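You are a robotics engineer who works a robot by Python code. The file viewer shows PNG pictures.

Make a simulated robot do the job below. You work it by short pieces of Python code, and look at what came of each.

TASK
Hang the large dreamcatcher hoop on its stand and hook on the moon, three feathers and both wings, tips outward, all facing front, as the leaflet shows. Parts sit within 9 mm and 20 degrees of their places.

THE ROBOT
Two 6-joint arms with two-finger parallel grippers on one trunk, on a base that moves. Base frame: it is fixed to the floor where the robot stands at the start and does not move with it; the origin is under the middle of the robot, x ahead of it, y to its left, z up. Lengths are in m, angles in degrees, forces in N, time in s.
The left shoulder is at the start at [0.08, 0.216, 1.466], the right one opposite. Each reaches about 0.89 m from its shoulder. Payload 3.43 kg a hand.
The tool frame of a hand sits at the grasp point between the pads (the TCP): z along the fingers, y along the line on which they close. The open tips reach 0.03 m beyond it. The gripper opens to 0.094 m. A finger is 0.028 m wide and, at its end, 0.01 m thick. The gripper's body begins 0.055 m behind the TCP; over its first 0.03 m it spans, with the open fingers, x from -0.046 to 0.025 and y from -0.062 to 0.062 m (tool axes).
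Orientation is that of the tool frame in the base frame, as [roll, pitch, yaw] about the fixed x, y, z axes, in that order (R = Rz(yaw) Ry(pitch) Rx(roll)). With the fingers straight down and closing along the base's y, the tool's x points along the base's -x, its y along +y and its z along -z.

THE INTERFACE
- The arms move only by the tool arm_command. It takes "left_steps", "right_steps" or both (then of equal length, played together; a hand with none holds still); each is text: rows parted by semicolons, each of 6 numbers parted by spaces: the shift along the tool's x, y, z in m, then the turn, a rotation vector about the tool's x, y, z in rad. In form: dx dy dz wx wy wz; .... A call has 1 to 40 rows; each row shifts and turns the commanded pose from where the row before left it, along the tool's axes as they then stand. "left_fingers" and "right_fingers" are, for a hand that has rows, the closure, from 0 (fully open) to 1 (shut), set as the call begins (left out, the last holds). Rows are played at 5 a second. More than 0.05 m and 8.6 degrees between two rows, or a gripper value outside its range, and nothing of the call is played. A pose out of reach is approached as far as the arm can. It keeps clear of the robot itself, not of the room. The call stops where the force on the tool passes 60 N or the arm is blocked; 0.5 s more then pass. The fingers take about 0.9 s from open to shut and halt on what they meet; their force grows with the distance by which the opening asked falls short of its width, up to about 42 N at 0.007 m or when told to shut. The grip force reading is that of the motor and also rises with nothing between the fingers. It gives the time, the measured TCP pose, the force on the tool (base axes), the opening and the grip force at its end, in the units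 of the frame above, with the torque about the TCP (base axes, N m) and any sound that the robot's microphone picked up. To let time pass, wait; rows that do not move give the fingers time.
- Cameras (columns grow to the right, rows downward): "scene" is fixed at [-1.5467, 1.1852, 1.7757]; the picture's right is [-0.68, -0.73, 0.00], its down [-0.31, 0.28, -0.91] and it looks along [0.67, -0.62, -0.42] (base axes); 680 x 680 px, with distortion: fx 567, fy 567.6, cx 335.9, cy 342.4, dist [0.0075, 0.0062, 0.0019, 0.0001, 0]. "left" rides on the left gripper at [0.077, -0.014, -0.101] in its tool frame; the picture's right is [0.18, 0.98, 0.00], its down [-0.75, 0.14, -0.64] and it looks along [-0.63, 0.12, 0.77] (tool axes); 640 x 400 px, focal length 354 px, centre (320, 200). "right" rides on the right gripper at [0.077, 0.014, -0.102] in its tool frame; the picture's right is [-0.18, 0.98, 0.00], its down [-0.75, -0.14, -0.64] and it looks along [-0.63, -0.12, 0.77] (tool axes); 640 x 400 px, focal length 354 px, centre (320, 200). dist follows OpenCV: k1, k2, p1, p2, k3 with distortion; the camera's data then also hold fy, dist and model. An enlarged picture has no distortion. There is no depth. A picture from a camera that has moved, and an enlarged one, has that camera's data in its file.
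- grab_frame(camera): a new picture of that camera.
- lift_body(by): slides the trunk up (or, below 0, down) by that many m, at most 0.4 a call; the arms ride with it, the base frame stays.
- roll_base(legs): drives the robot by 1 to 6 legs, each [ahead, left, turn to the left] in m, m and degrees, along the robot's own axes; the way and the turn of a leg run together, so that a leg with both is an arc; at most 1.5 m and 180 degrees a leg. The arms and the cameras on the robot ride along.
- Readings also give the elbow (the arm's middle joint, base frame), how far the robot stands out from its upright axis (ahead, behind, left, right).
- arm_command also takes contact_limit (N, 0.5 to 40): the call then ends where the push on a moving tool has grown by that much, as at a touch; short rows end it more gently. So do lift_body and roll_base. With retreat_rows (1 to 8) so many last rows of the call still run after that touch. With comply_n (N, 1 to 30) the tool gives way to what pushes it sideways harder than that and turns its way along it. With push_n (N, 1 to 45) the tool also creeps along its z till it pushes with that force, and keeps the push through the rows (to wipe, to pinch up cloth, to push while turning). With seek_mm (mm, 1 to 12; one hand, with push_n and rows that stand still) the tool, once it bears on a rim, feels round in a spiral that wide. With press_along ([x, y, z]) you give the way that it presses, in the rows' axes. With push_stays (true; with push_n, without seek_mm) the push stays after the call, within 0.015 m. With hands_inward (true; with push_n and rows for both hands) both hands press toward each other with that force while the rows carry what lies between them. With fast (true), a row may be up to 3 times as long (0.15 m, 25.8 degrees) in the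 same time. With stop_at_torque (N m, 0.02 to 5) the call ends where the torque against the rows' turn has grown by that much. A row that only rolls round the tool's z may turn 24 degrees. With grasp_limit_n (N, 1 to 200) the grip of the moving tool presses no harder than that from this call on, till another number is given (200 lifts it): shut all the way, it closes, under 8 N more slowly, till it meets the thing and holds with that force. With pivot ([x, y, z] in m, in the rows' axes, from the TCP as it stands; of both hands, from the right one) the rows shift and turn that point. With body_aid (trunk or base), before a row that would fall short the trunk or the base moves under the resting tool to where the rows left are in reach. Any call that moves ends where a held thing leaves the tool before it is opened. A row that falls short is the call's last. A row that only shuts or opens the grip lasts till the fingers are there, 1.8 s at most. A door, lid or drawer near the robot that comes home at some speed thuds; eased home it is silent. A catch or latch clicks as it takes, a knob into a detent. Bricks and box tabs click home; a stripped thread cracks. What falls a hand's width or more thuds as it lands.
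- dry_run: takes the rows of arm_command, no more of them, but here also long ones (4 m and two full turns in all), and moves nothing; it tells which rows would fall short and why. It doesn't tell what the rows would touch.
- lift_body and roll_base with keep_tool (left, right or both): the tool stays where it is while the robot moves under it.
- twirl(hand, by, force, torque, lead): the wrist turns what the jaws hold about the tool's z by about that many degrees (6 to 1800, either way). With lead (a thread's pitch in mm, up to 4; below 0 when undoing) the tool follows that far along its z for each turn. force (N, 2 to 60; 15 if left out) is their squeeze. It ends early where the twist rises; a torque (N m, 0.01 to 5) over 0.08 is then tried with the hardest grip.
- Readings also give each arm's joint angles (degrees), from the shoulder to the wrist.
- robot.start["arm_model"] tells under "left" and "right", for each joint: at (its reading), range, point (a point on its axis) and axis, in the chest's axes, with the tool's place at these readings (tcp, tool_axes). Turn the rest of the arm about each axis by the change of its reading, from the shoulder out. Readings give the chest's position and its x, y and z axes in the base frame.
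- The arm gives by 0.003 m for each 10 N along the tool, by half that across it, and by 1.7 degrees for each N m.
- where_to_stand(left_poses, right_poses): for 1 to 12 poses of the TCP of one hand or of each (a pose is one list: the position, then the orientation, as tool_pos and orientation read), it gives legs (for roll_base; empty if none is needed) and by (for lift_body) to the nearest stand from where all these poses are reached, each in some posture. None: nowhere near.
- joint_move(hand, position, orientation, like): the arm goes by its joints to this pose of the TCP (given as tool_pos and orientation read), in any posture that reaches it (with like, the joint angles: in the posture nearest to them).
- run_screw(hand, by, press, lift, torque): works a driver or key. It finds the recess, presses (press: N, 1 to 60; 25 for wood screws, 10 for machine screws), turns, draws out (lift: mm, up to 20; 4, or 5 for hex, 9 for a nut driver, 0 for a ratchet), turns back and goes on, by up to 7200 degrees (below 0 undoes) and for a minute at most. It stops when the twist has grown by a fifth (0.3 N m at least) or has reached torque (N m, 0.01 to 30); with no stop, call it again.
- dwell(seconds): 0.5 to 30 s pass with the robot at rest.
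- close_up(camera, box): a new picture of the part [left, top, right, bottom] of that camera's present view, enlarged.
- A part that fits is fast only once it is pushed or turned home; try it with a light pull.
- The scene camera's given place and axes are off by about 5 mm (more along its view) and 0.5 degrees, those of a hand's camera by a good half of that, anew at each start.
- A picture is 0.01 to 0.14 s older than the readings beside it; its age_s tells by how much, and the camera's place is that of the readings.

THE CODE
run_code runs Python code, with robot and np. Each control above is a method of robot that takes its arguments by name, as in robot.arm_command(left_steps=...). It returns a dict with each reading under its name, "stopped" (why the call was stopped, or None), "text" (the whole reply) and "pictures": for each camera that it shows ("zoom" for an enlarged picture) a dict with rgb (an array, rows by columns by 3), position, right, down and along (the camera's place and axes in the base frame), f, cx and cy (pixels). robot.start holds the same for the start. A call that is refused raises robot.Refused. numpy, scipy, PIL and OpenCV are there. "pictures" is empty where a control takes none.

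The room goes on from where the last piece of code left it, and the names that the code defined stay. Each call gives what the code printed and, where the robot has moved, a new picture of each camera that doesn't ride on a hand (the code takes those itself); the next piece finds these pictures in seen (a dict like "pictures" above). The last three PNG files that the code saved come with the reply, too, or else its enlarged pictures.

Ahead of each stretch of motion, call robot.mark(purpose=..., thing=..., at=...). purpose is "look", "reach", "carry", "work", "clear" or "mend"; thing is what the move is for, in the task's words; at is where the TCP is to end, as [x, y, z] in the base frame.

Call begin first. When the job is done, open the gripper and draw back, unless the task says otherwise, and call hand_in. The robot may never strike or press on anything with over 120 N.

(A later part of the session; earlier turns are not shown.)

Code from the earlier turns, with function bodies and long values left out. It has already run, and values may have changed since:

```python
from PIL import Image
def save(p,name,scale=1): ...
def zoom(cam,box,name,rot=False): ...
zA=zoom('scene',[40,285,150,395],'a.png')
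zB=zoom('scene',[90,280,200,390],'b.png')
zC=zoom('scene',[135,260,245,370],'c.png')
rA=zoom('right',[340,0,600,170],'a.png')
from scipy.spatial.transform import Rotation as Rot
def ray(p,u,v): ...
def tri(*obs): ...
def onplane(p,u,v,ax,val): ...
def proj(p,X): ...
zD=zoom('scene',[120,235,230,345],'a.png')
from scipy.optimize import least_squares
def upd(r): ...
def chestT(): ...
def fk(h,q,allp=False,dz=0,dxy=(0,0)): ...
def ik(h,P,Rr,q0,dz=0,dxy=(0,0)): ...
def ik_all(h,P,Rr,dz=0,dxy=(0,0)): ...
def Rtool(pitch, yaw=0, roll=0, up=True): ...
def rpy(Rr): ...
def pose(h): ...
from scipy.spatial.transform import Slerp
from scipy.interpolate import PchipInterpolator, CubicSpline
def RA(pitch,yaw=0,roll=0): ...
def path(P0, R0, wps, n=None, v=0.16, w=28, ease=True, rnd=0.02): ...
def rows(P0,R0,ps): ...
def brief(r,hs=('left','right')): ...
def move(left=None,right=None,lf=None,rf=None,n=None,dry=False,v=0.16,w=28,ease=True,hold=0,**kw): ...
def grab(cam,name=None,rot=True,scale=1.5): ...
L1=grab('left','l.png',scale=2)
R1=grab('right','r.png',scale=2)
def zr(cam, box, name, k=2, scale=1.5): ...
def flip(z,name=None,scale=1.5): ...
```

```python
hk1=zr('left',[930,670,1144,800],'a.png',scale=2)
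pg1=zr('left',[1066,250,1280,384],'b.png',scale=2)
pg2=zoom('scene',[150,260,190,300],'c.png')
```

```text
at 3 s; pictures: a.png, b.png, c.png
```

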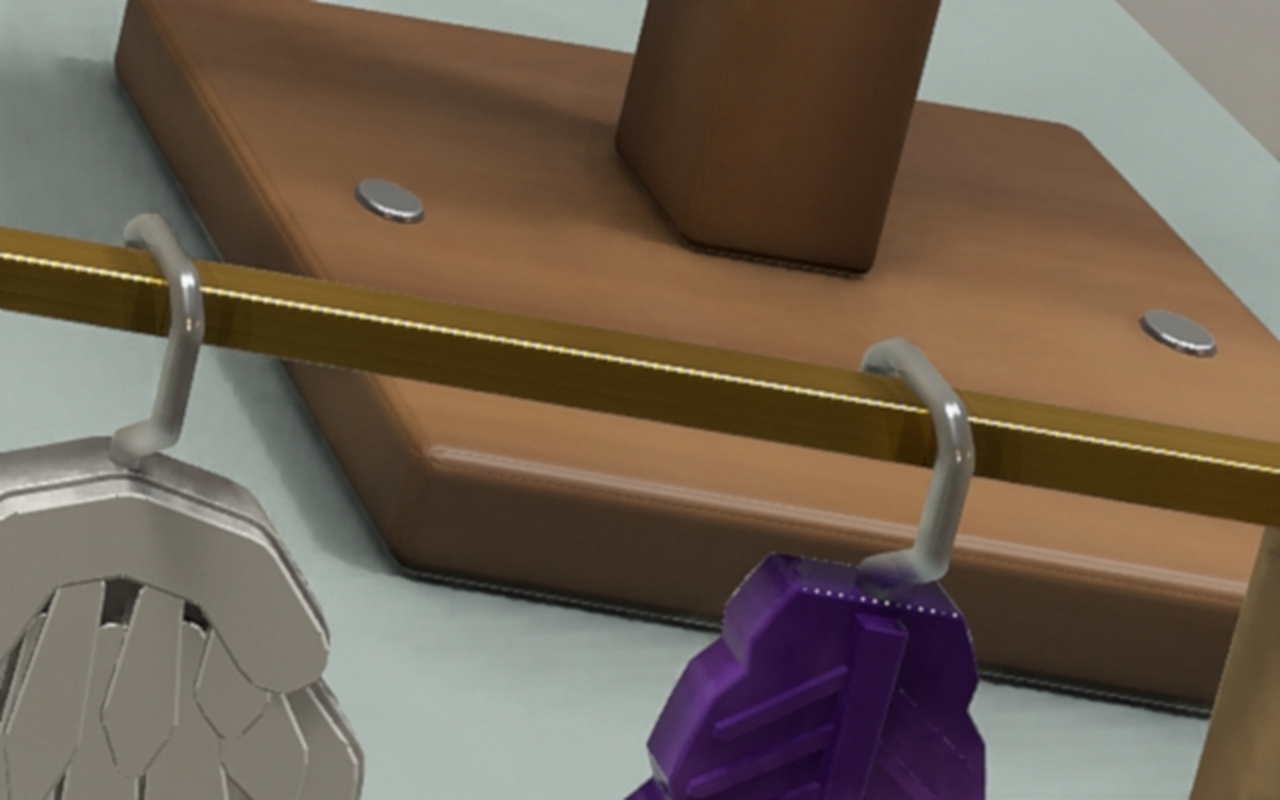

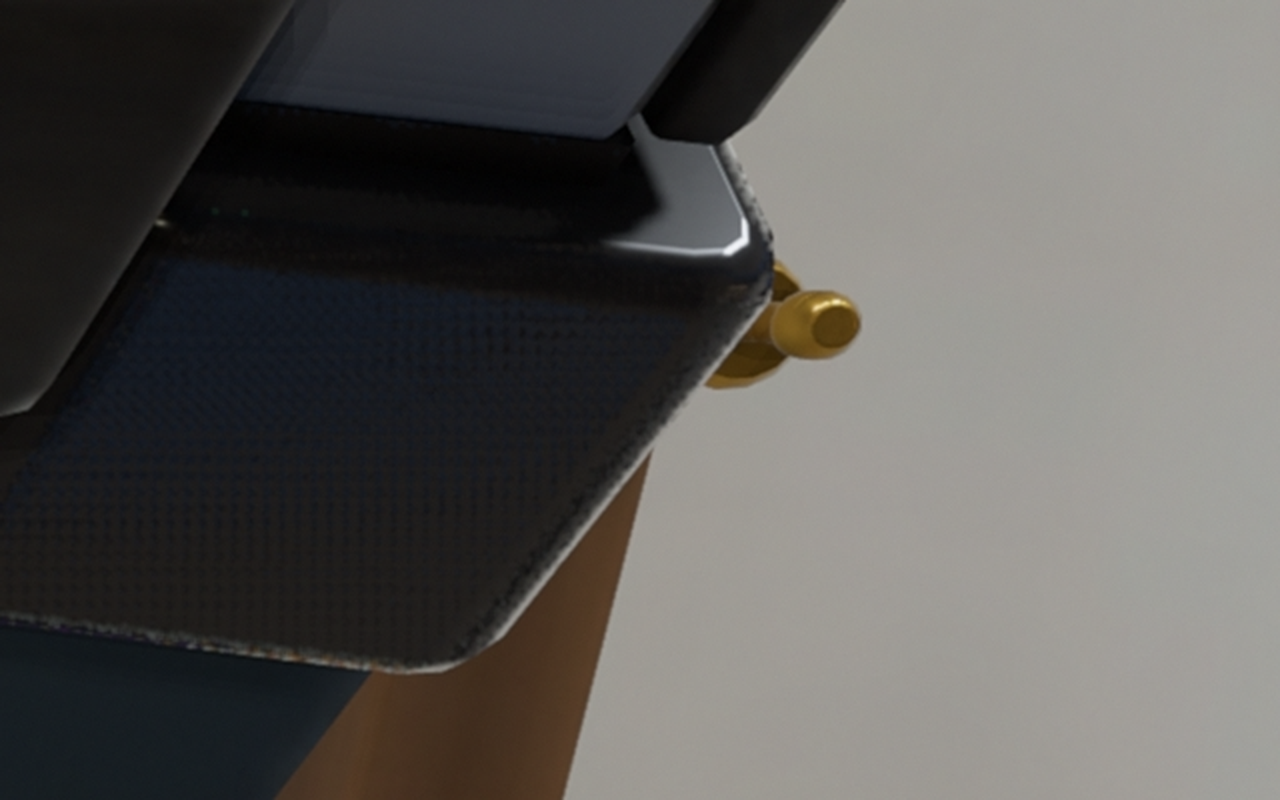

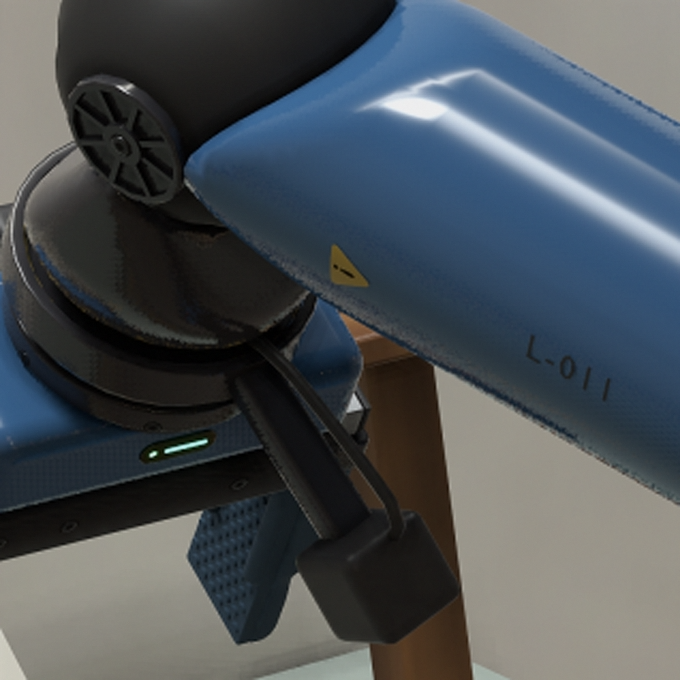

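```python
st1=zr('left',[900,450,1280,800],'a.png',scale=2)
hk2=zr('left',[270,570,500,714],'b.png',scale=2)
hp1=zr('right',[300,500,780,800],'c.png',scale=2)
```

```text
at 3 s; pictures: a.png, b.png, c.png
```

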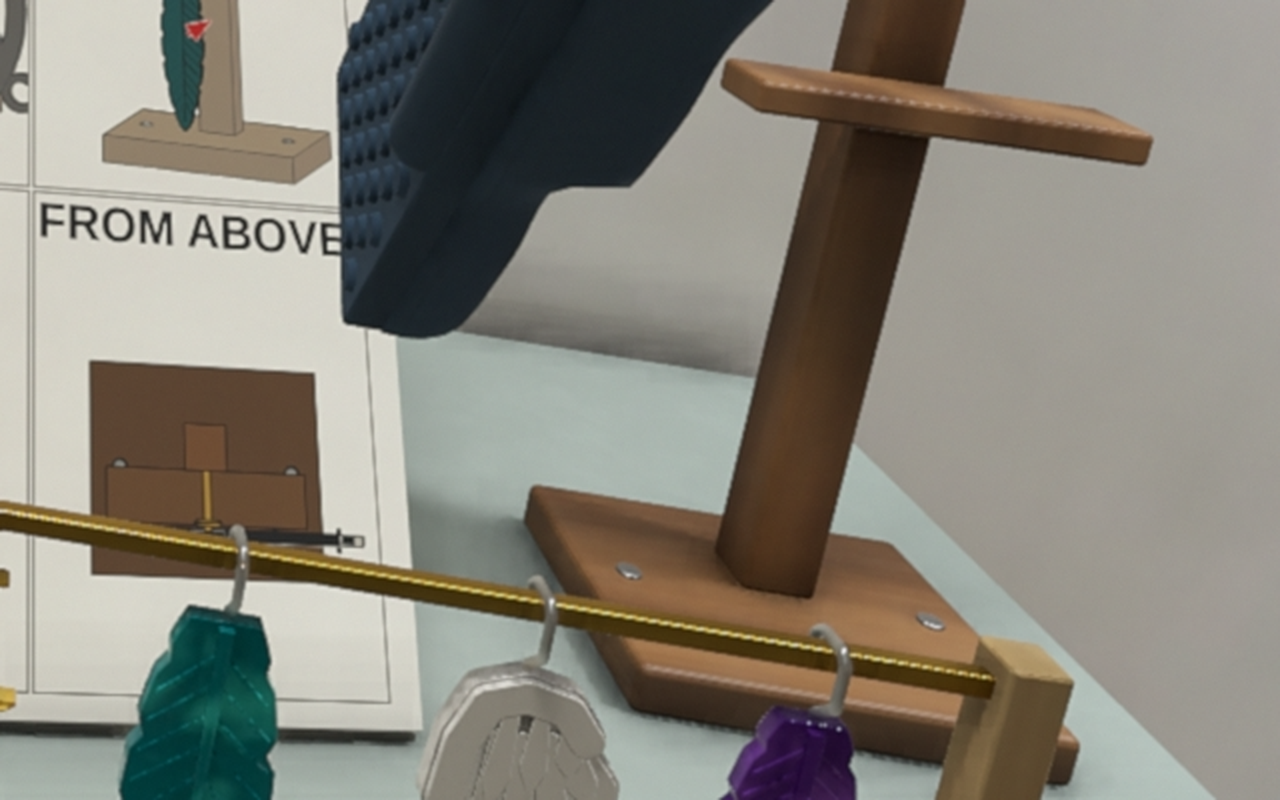

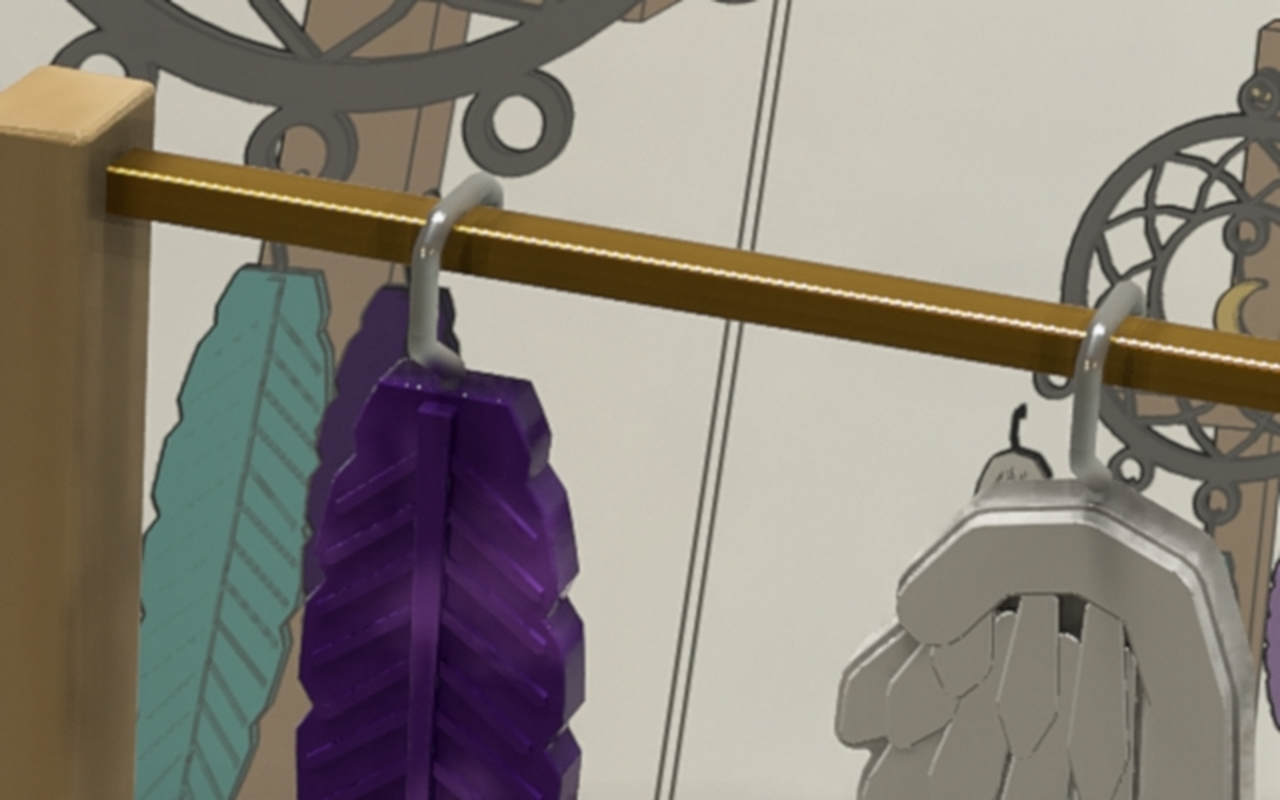

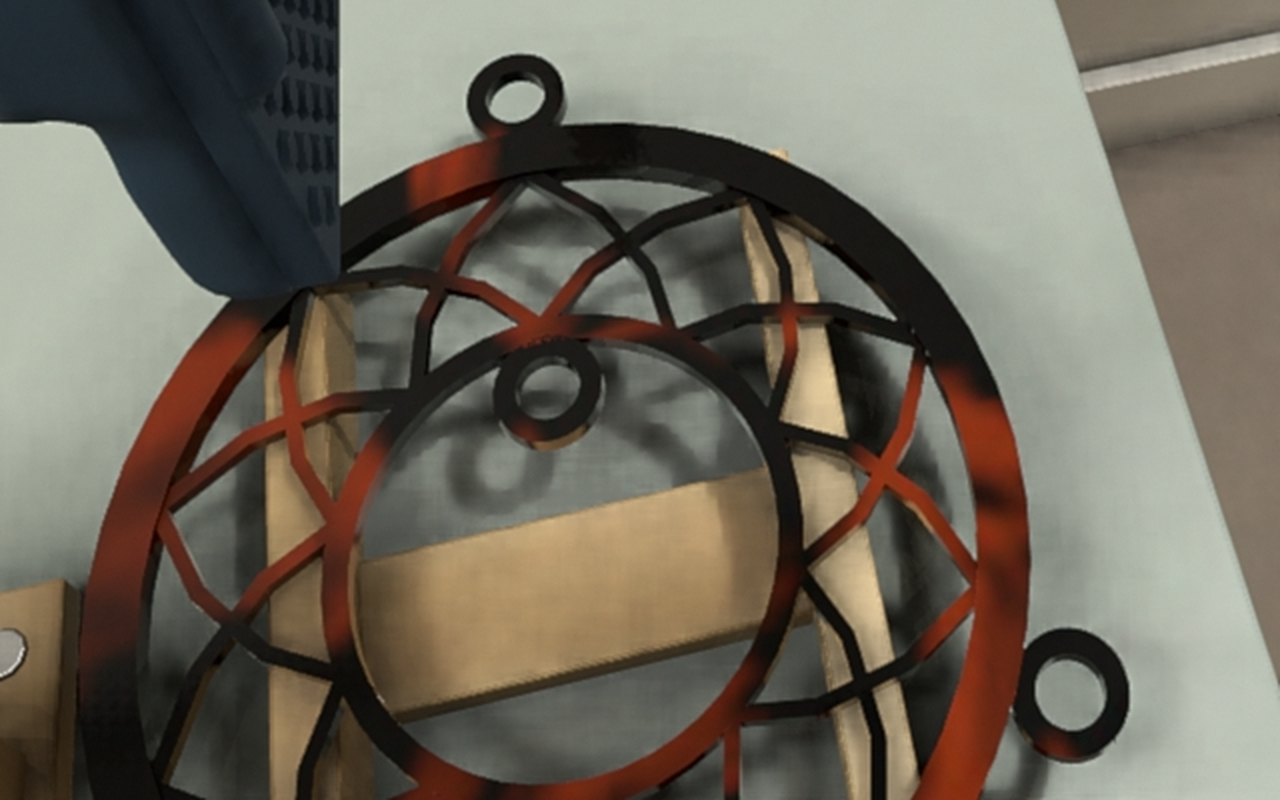

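```python
pg2=zoom('scene',[155,236,191,272],'a.png')
sh=zoom('scene',[180,300,230,350],'b.png')
sk=zoom('scene',[125,300,190,365],'c.png')
print('eye R',tri((rA,95,173),(hp1,1071,692)))
print('screw far',tri((rA,515,182),(hp1,1,651)))
for z in(0.806,0.808,0.810):
    print(z,'top eye',onplane(hp1,517,96,2,z),'moon eye',onplane(hp1,548,387,2,z),'eye R',onplane(hp1,1072,691,2,z),onplane(rA,95,174,2,z))
def fitcirc(p,pts,ax,val):
    X=np.array([onplane(p,u,v,ax,val) for u,v in pts]);k=[i for i in range(3) if i!=ax];Y=X[:,k]
    A=np.c_[2*Y,np.ones(len(Y))];s=np.linalg.lstsq(A,(Y**2).sum(1),rcond=None)[0]
    r=np.sqrt(s[2]+s[0]**2+s[1]**2);return s[:2],round(r,4),round(float(np.std(np.linalg.norm(Y-s[:2],axis=1))),5)
print('outer',fitcirc(hp1,[(620,123),(800,177),(920,270),(1000,410),(1028,560),(1000,720),(81,660),(110,500),(200,335),(400,175)],2,0.808))
print('inner in',fitcirc(hp1,[(640,340),(740,400),(780,510),(760,630),(690,730),(560,783),(440,760),(365,680),(348,580),(380,470),(450,380)],2,0.808))
print('eye out',fitcirc(hp1,[(1072,628),(1129,695),(1075,757),(1015,690)],2,0.808),'in',fitcirc(hp1,[(1070,654),(1106,695),(1073,731),(1036,690)],2,0.808))
print('top eye out',fitcirc(hp1,[(520,54),(564,92),(468,102)],2,0.808),'in',fitcirc(hp1,[(518,71),(545,96),(515,122),(486,99)],2,0.808))
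```

```text
eye R (array([ 0.5388, -0.036 ,  0.8072]), [0.0009, 0.0009])
screw far (array([0.5784, 0.1219, 0.7893]), [0.0007, 0.0007])
0.806 top eye [0.6511 0.0364 0.806 ] moon eye [0.598  0.0343 0.806 ] eye R [ 0.5398 -0.0369  0.806 ] [ 0.5389 -0.0354  0.806 ]
0.808 top eye [0.6499 0.0361 0.808 ] moon eye [0.5971 0.0341 0.808 ] eye R [ 0.5394 -0.0367  0.808 ] [ 0.5381 -0.0356  0.808 ]
0.81 top eye [0.6488 0.0359 0.81  ] moon eye [0.5963 0.0338 0.81  ] eye R [ 0.539  -0.0365  0.81  ] [ 0.5373 -0.0358  0.81  ]
outer (array([0.573 , 0.0337]), np.float64(0.0693), 0.00038)
inner in (array([0.573 , 0.0328]), np.float64(0.0323), 0.00032)
eye out (array([ 0.5394, -0.0367]), np.float64(0.0083), 0.00015) in (array([ 0.5393, -0.0365]), np.float64(0.005), 2e-05)
top eye out (array([0.65  , 0.0363]), np.float64(0.0083), 0.0) in (array([0.6499, 0.0364]), np.float64(0.0051), 5e-05)
at 3 s; pictures: a.png, b.png, c.png
```

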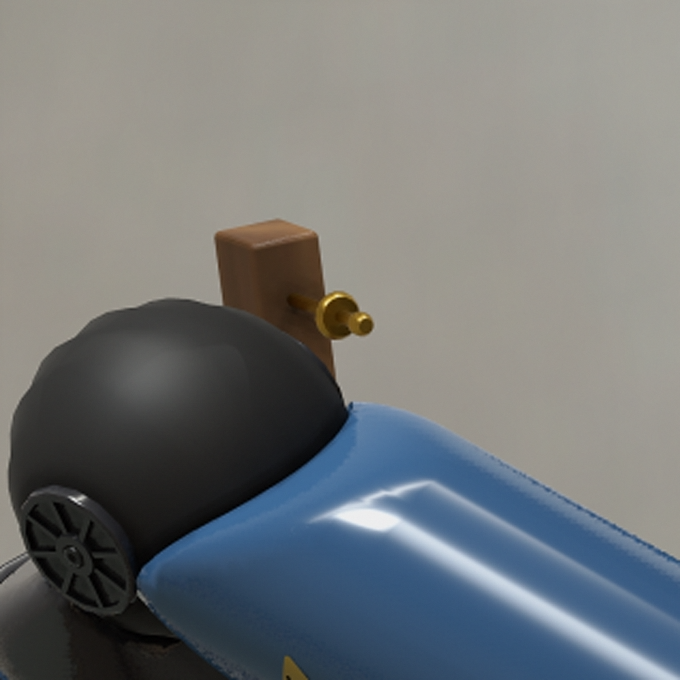

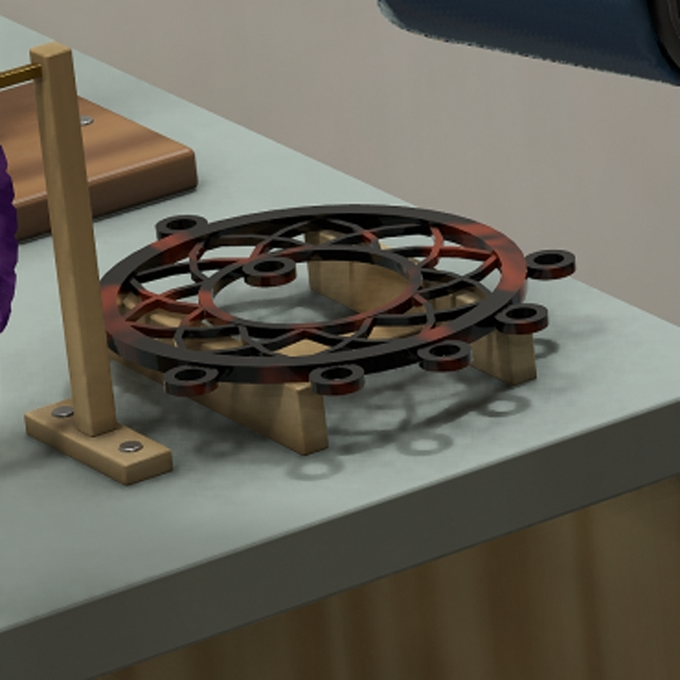

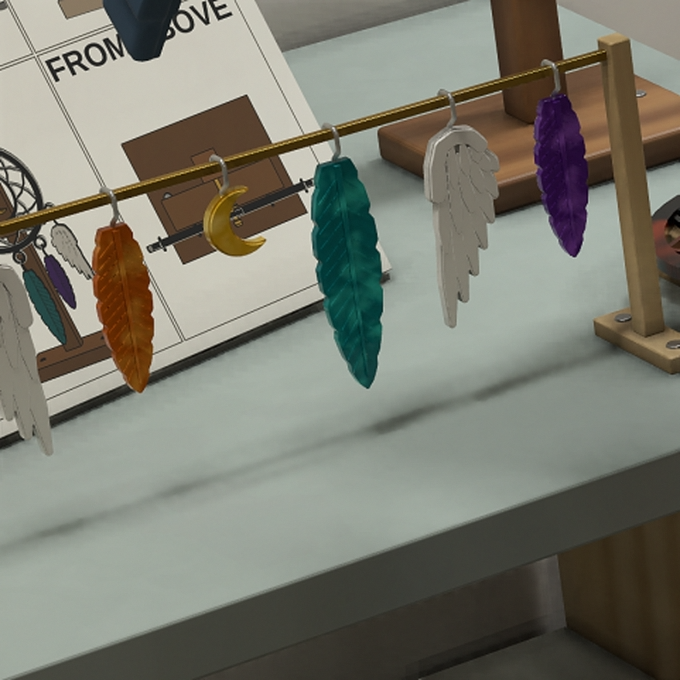

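```python
rs1=zr('right',[350,280,620,449],'a.png',scale=2)
rf1=zr('right',[280,420,600,620],'b.png',scale=2)
rf2=zr('right',[740,350,1060,550],'c.png',scale=2)
for h,p in(('left',L1),('right',R1)):
    P,Rr=pose(h);print(h,Rr.T@(p['position']-P),Rr.T@p['right'],Rr.T@p['down'],Rr.T@p['along'])
```

```text
left [ 0.0772 -0.0142 -0.1017] [ 0.1839  0.983  -0.0001] [-0.7531  0.1407 -0.6428] [-0.6318  0.1183  0.766 ]
right [ 0.0768  0.0139 -0.1014] [-0.1816  0.9834  0.0002] [-0.7545 -0.1392 -0.6414] [-0.6307 -0.1166  0.7672]
at 3 s; pictures: a.png, b.png, c.png
```

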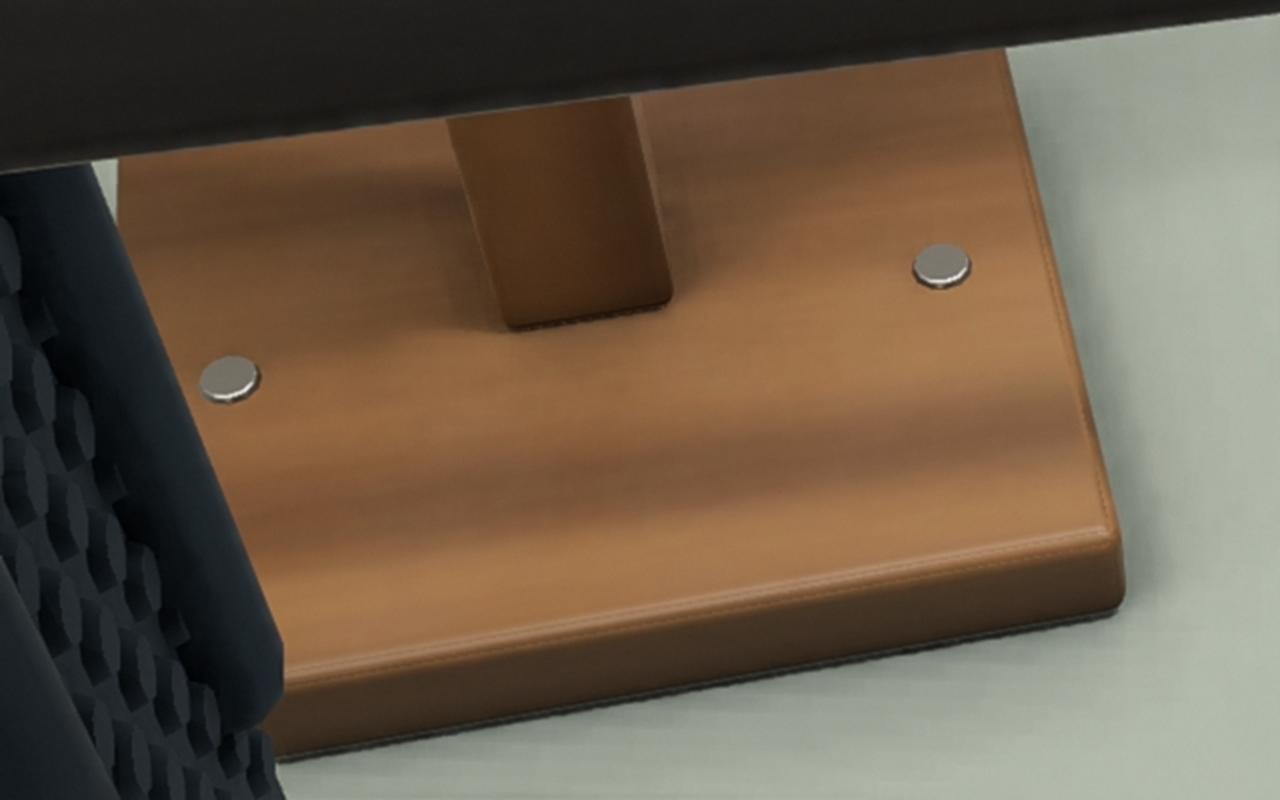

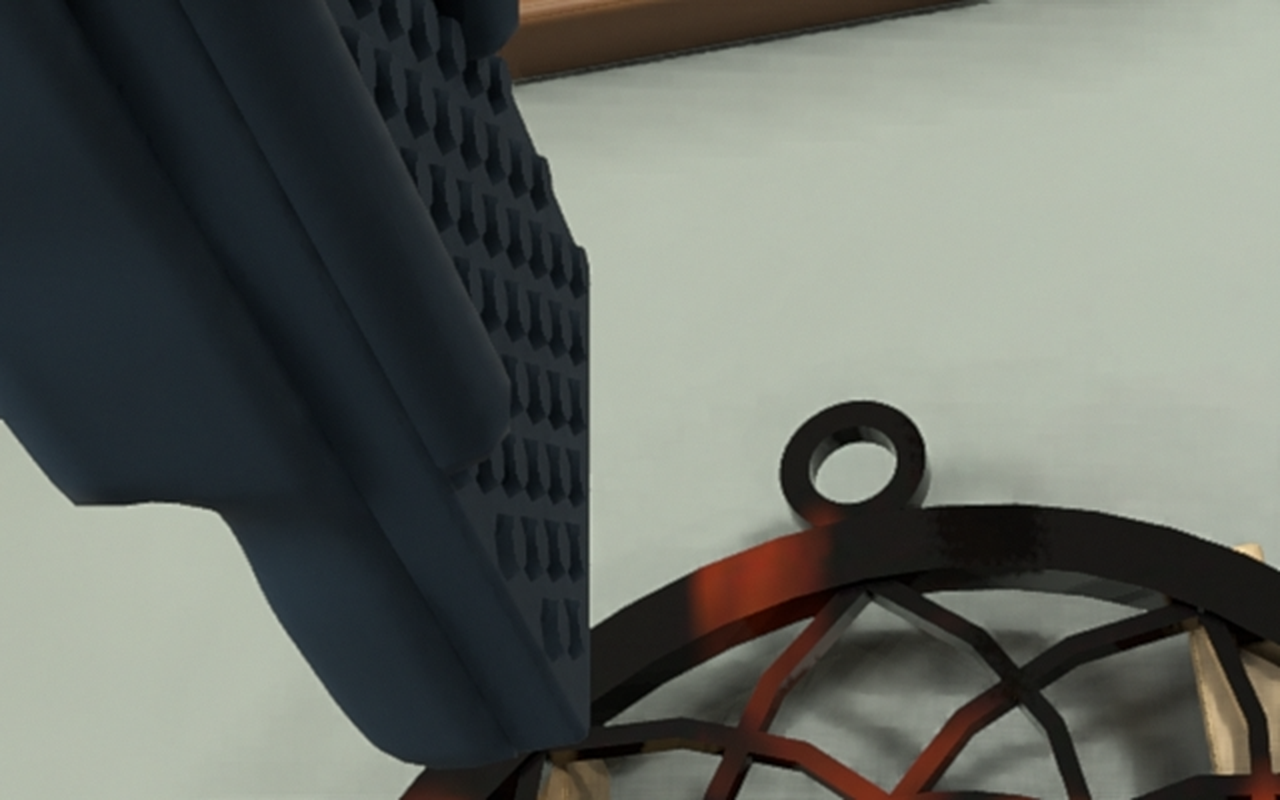

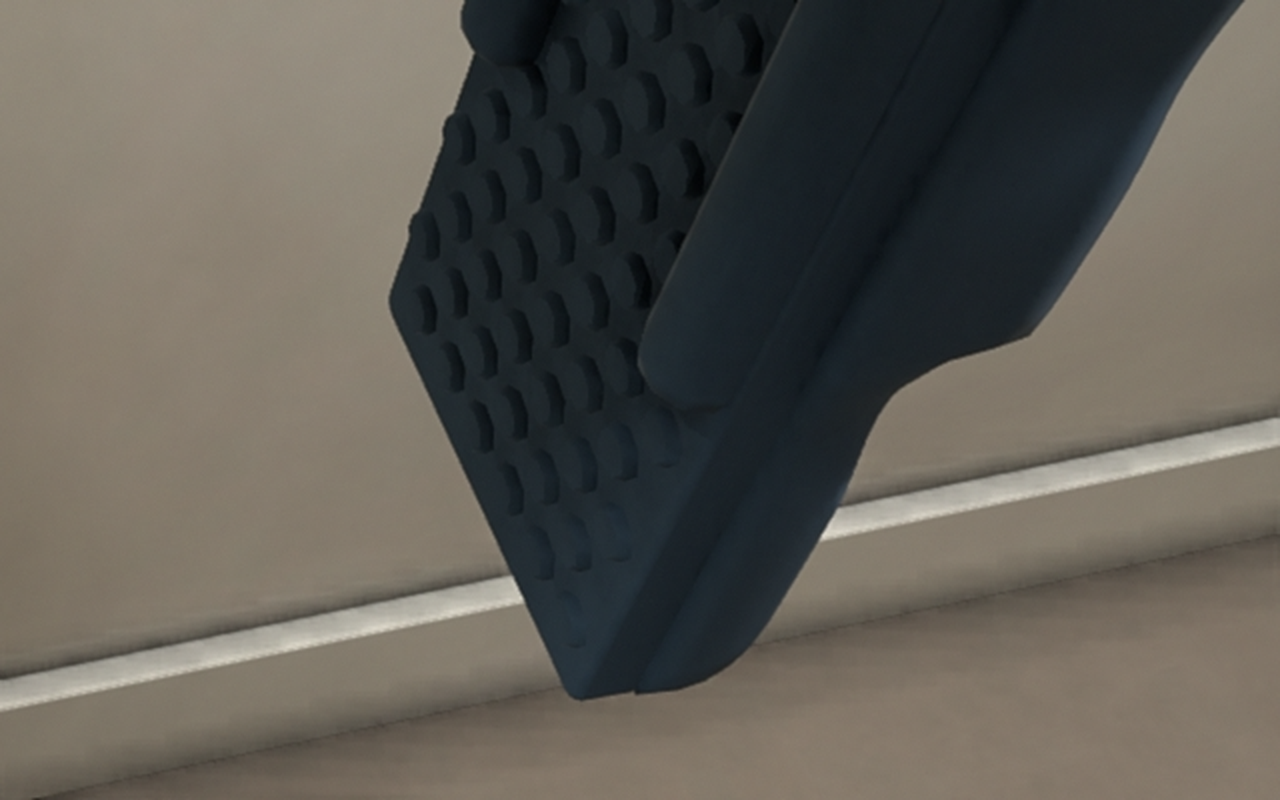

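```python
lf1=zr('left',[260,340,580,540],'a.png',scale=2)
lf2=zr('left',[760,420,1080,620],'b.png',scale=2)
rp1=zr('right',[0,620,288,800],'c.png',scale=2)
```

```text
at 3 s; pictures: a.png, b.png, c.png
```

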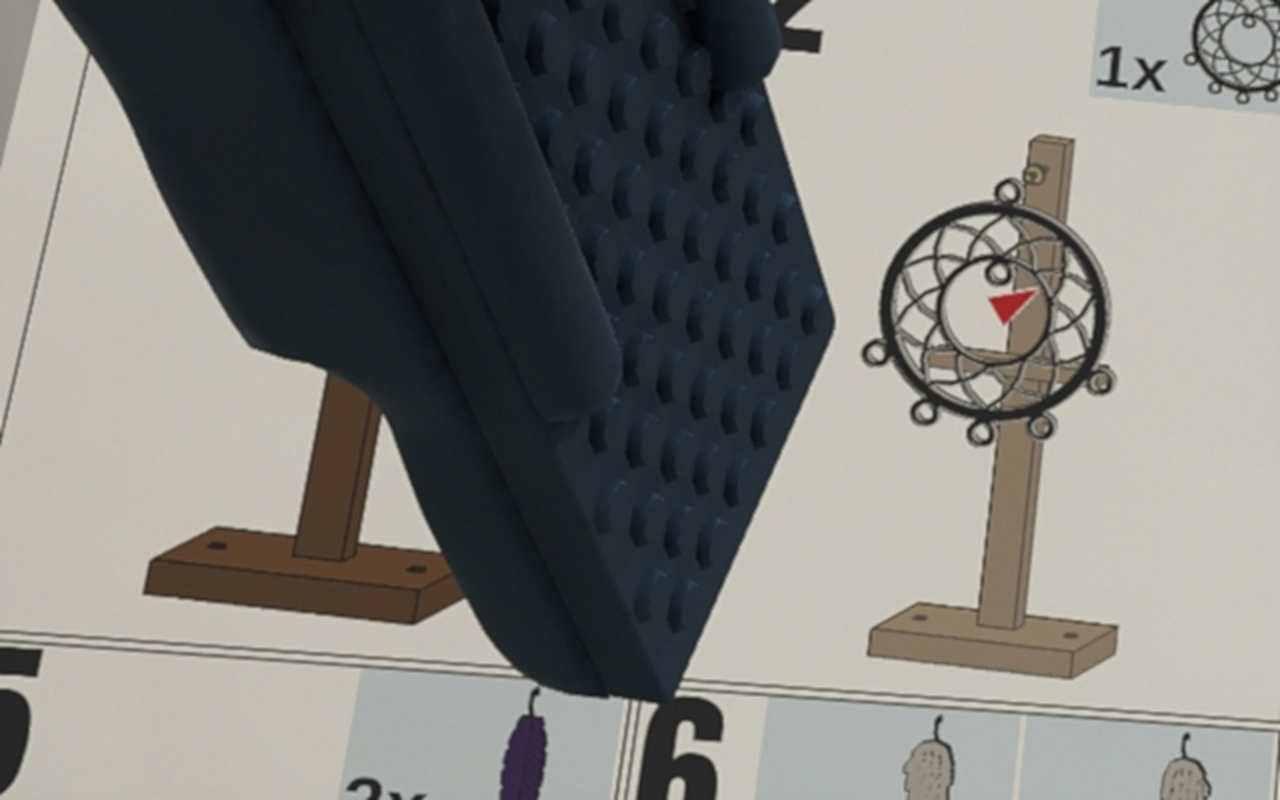

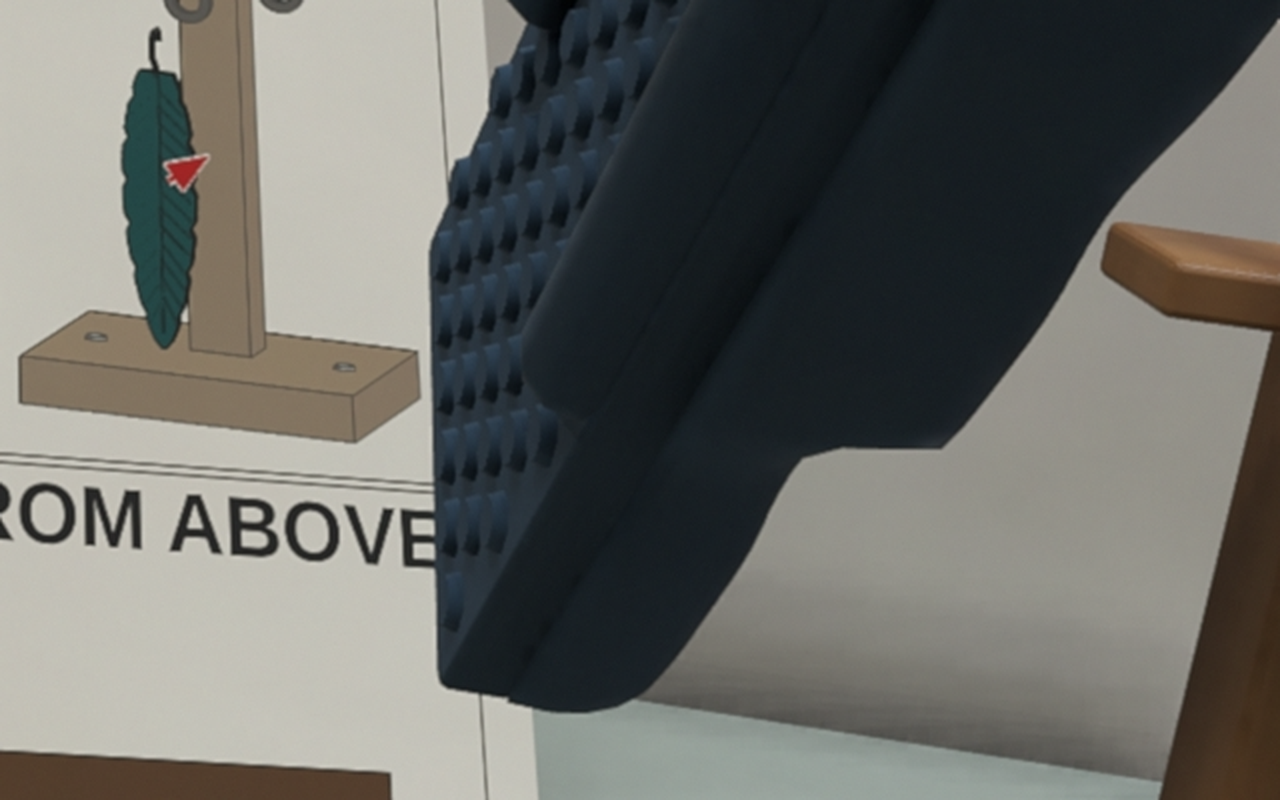

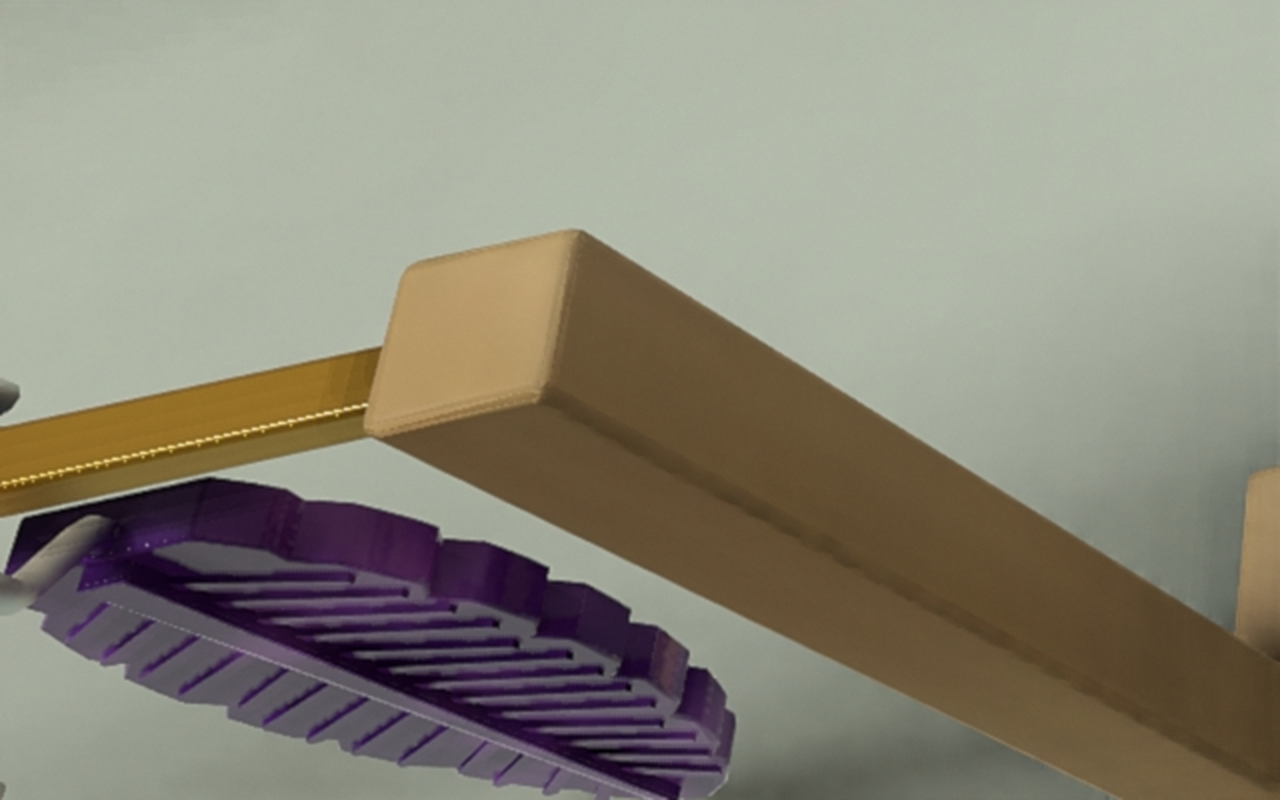

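```python
MOUNT={'left':(np.array([0.0774,-0.0141,-0.1018]),np.array([[0.1839,0.983,0],[-0.7536,0.1410,-0.6420],[-0.6311,0.1181,0.7667]]).T),
       'right':(np.array([0.0772,0.0141,-0.1018]),np.array([[-0.1839,0.983,0],[-0.7536,-0.1410,-0.6420],[-0.6311,-0.1181,0.7667]]).T)}
def camR(p):
    s=1 if 'age_s' in p else -1
    M=np.array([s*np.array(p['right']),s*np.array(p['down']),p['along']]).T
    U,_,Vt=np.linalg.svd(M);return U@Vt,s
def toolof(h,p):
    M,s=camR(p);t,Rm=MOUNT[h];Rr=M@Rm.T;U,_,Vt=np.linalg.svd(Rr);Rr=U@Vt
    return np.array(p['position'])-Rr@t,Rr
CAL={c:np.zeros(6) for c in('left','right','scene')}
def cor(cam,p,cal=None):
    c=(cal or CAL)[cam];M,s=camR(p);M2=M@Rot.from_rotvec(c[3:]).as_matrix()
    q=dict(p);q['position']=np.array(p['position'])+M@c[:3];q['right']=s*M2[:,0];q['down']=s*M2[:,1];q['along']=M2[:,2];return q
OBS=[('left',pg1,833,325,'peg'),('scene',pg2,365,324,'peg'),
('left',hk1,390,199,'sL'),('right',rs1,230,377,'sL'),
('left',hk1,1178,331,'sR'),('right',rs1,941,264,'sR'),('scene',sh,85,119,'sR'),
('left',st1,1026,659,'postR'),('scene',sh,51,48,'postR'),('right',rp1,472,334,'postR'),
('scene',sh,181,223,'eT'),('right',hp1,517,96,'eT'),
('scene',sh,268,266,'eM'),('right',hp1,548,387,'eM'),
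('scene',sh,550,258,'eR'),('right',hp1,1072,692,'eR'),('right',rA,95,174,'eR'),
('scene',sh,522,312,'eR2'),('right',rA,184,53,'eR2'),
('scene',sh,190,374,'eL'),('right',rA,504,81,'eL'),
('scene',sh,63,410,'fF'),('right',rA,515,182,'fF'),('right',hp1,1,651,'fF'),
('scene',sh,131,445,'fN'),('right',rA,537,71,'fN'),
('left',hk2,62,105,'postL'),('scene',zB,79,290,'postL'),
('left',hk1,866,275,'pbR'),('right',rs1,671,304,'pbR'),
('left',hk1,690,246,'pbL'),('right',rs1,511,330,'pbL'),
('left',st1,1151,139,'cbR'),('scene',zC,316,100,'cbR'),
]
FING=[('right',rf1,589,255,(-1,1)),('right',rf1,588,742,(1,1)),('right',rf2,388,300,(-1,-1)),('right',rf2,574,701,(1,-1)),
('left',lf1,836,322,(-1,1)),('left',lf1,672,704,(1,1)),('left',lf2,430,245,(-1,-1)),('left',lf2,440,687,(1,-1))]
def perp(p,u,v,X):
    o,d=ray(p,u,v);e=X-o;e=e-d*(e@d);return np.array([e@p['right'],e@p['down']])
def BA(show=True):
    global CAL,PT
    names=sorted({o[4] for o in OBS});X0=[tri(*[(cor(c,p),u,v) for c,p,u,v,n in OBS if n==nm])[0] for nm in names]
    x0=np.r_[CAL['left'],CAL['right'],CAL['scene'],0.014,0.0475,0.03,np.ravel(X0)]
    def f(x,rep=False):
        cal={'left':x[:6],'right':x[6:12],'scene':x[12:18]};a,b,c_=x[18:21];X=dict(zip(names,x[21:].reshape(-1,3)));r=[];cache={}
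        for c,p,u,v,n in OBS:
            if id(p) not in cache: cache[id(p)]=cor(c,p,cal)
            e=perp(cache[id(p)],u,v,X[n]);r+=list(e/(0.0007 if c=='scene' else 0.0004))
            if rep and np.abs(e).max()>0.0006: print('res',c,n,e*1000)
        for c,p,u,v,(sx,sy) in FING:
            P,Rr=toolof(c,p);e=perp(cor(c,p,cal),u,v,P+Rr@np.array([sx*a,sy*b,c_]));r+=list(e/0.0003)
            if rep and np.abs(e).max()>0.0004: print('res finger',c,sx,sy,e*1000)
        r+=list(x[:3]/0.002)+list(x[3:6]/0.004)+list(x[6:9]/0.002)+list(x[9:12]/0.004)+list(x[12:15]/np.array([.004,.004,.008]))+list(x[15:18]/0.007)
        r+=[(a-0.014)/0.0007,(b-0.0475)/0.0006,(c_-0.03)/0.0007]
        return np.array(r)
    s=least_squares(f,x0,x_scale=0.001,loss='soft_l1');x=s.x
    CAL={'left':x[:6],'right':x[6:12],'scene':x[12:18]};PT=dict(zip(names,x[21:].reshape(-1,3)))
    if show:
        f(x,True);print(CAL,x[18:21],'cost',s.cost)
        for n in names: print(n,PT[n])
BA()
```

```text
res right eR [-0.0612  0.6547]
res finger right -1 1 [-0.0009  1.1646]
{'left': array([ 0.0019, -0.0018, -0.0064,  0.0027,  0.0019,  0.0003]), 'right': array([ 0.0031, -0.0008, -0.0012,  0.0036, -0.003 ,  0.004 ]), 'scene': array([ 0.0002,  0.0009,  0.002 , -0.0011,  0.0002,  0.0044])} [0.0136 0.0475 0.0299] cost 13.510460517168308
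cbR [ 0.7635 -0.0089  0.9617]
eL [0.5308 0.1027 0.8093]
eM [0.5952 0.037  0.8088]
eR [ 0.5362 -0.033   0.8095]
eR2 [ 0.5019 -0.001   0.81  ]
eT [0.6477 0.0388 0.809 ]
fF [0.5774 0.125  0.789 ]
fN [0.5367 0.1238 0.7895]
pbL [0.7841 0.054  0.797 ]
pbR [0.7849 0.034  0.797 ]
peg [0.7458 0.0425 1.085 ]
postL [0.5435 0.4781 0.9186]
postR [0.5571 0.1238 0.9183]
sL [0.7825 0.0886 0.7969]
sR [ 0.7853 -0.0005  0.7971]
at 3 s; pictures: none, as the robot has not moved
```

```python
FING[0]=('right',rf1,589,280,(-1,1))
BA(False)
robot.mark(purpose="reach",thing="large dreamcatcher hoop",at=[0.554,-0.015,0.861])
r=upd(robot.lift_body(by=-0.14));brief(r);print(r['chest position'])
L2=grab('left','l.png',scale=2);R2=grab('right','r.png',scale=2)
pg3=zoom('scene',[140,235,230,325],'z.png')
```

```text
t 5.7 stopped None
left [0.4198, 0.3202, 0.9011] [-180.0, 39.9, -179.7] F [0.6, 0.0, -0.3] w 0.094 g 0.0 q [26.3, -17.6, 0.0, 130.3, 16.9, -76.3, -24.6]
right [0.5548, -0.0151, 0.8618] [-179.9, 0.0, 179.9] F [0.9, 0.9, 1.1] w 0.094 g 0.1 q [-22.9, 27.2, 0.0, 77.7, 0.0, -105.0, 22.9]
[-0.0004, -0.0002, 1.3265]
at 6 s; pictures: scene, l.png, r.png, z.png
```

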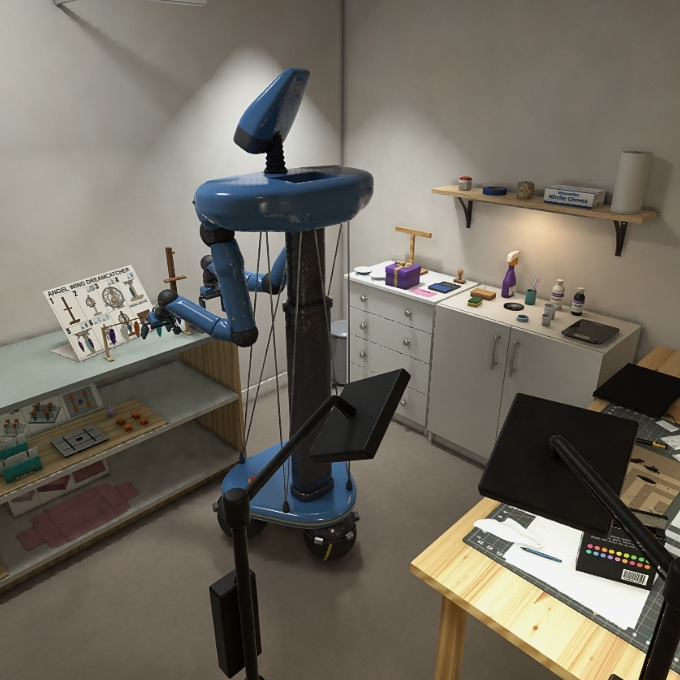

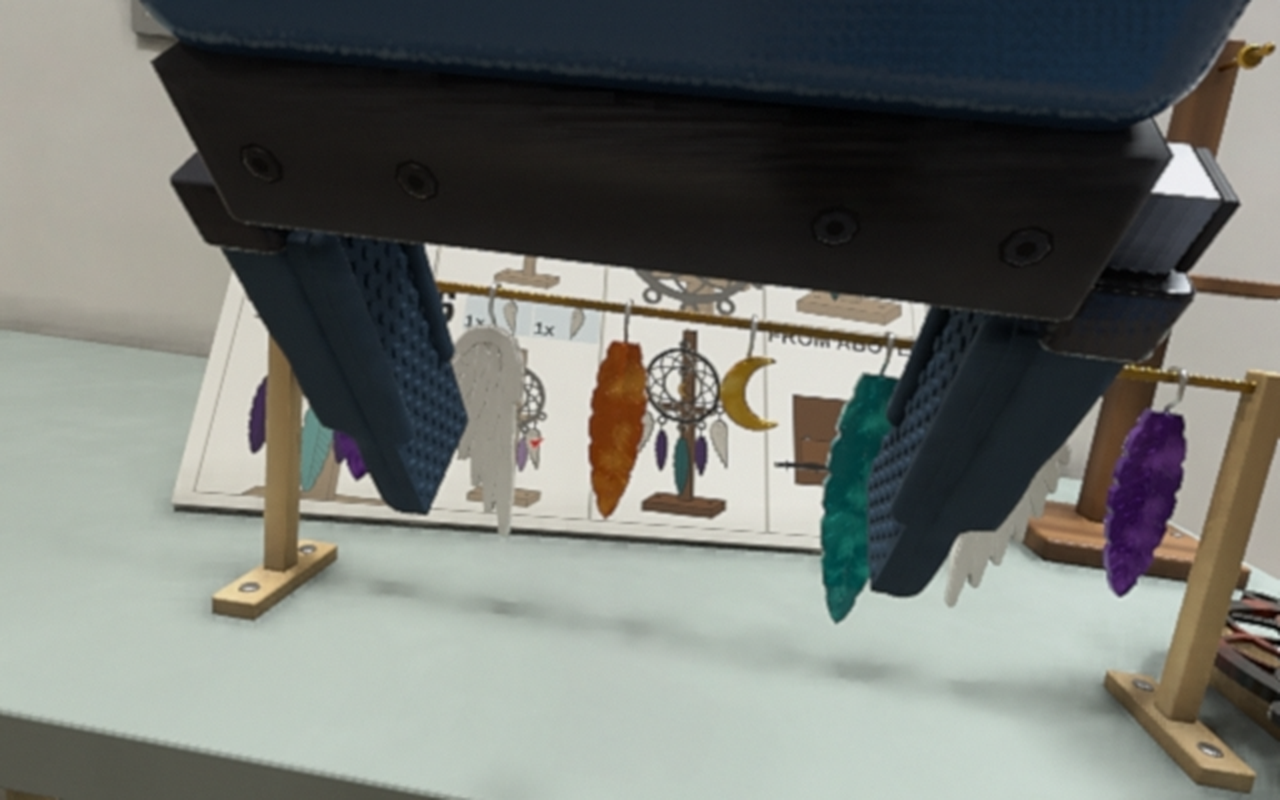

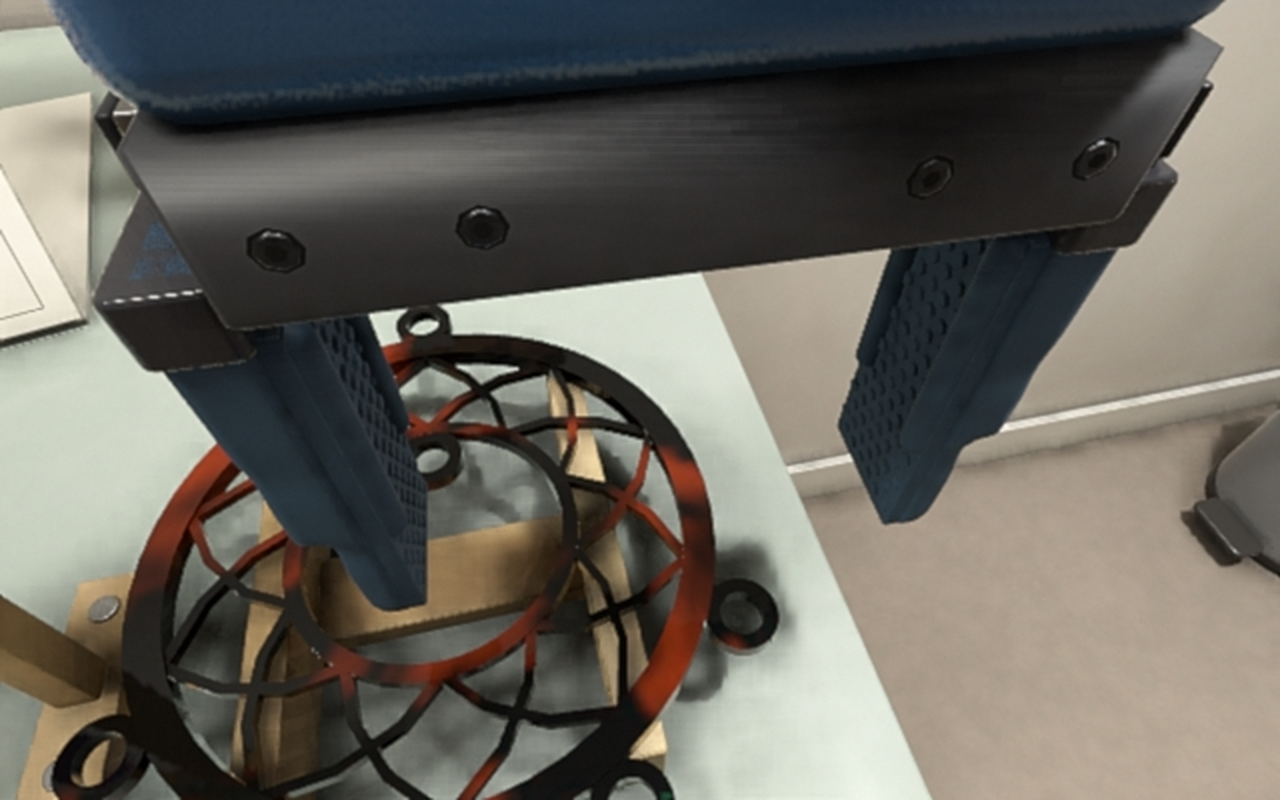

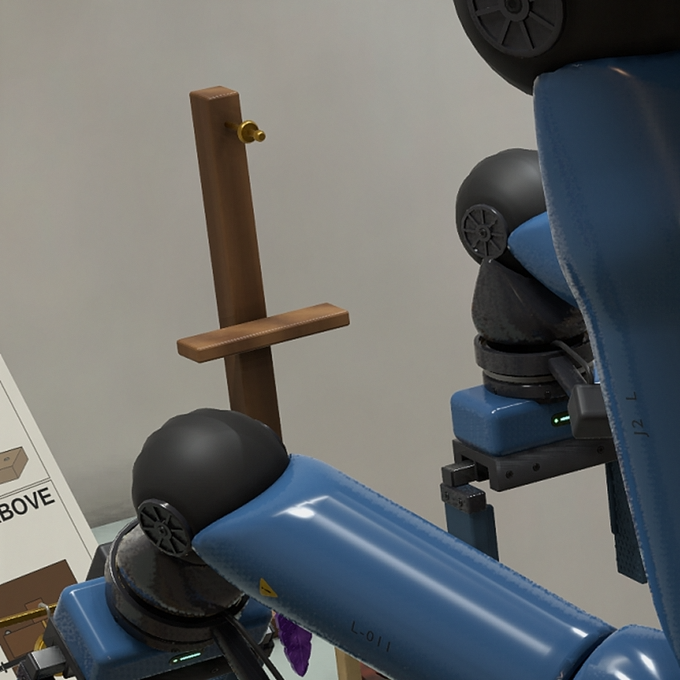

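```python
hp2=zr('right',[20,290,836,800],'a.png',scale=2)
pg4=zr('left',[1066,0,1280,134],'b.png',scale=2)
lf3=zr('left',[960,600,1280,800],'c.png',scale=2)
```

```text
at 6 s; pictures: a.png, b.png, c.png
```

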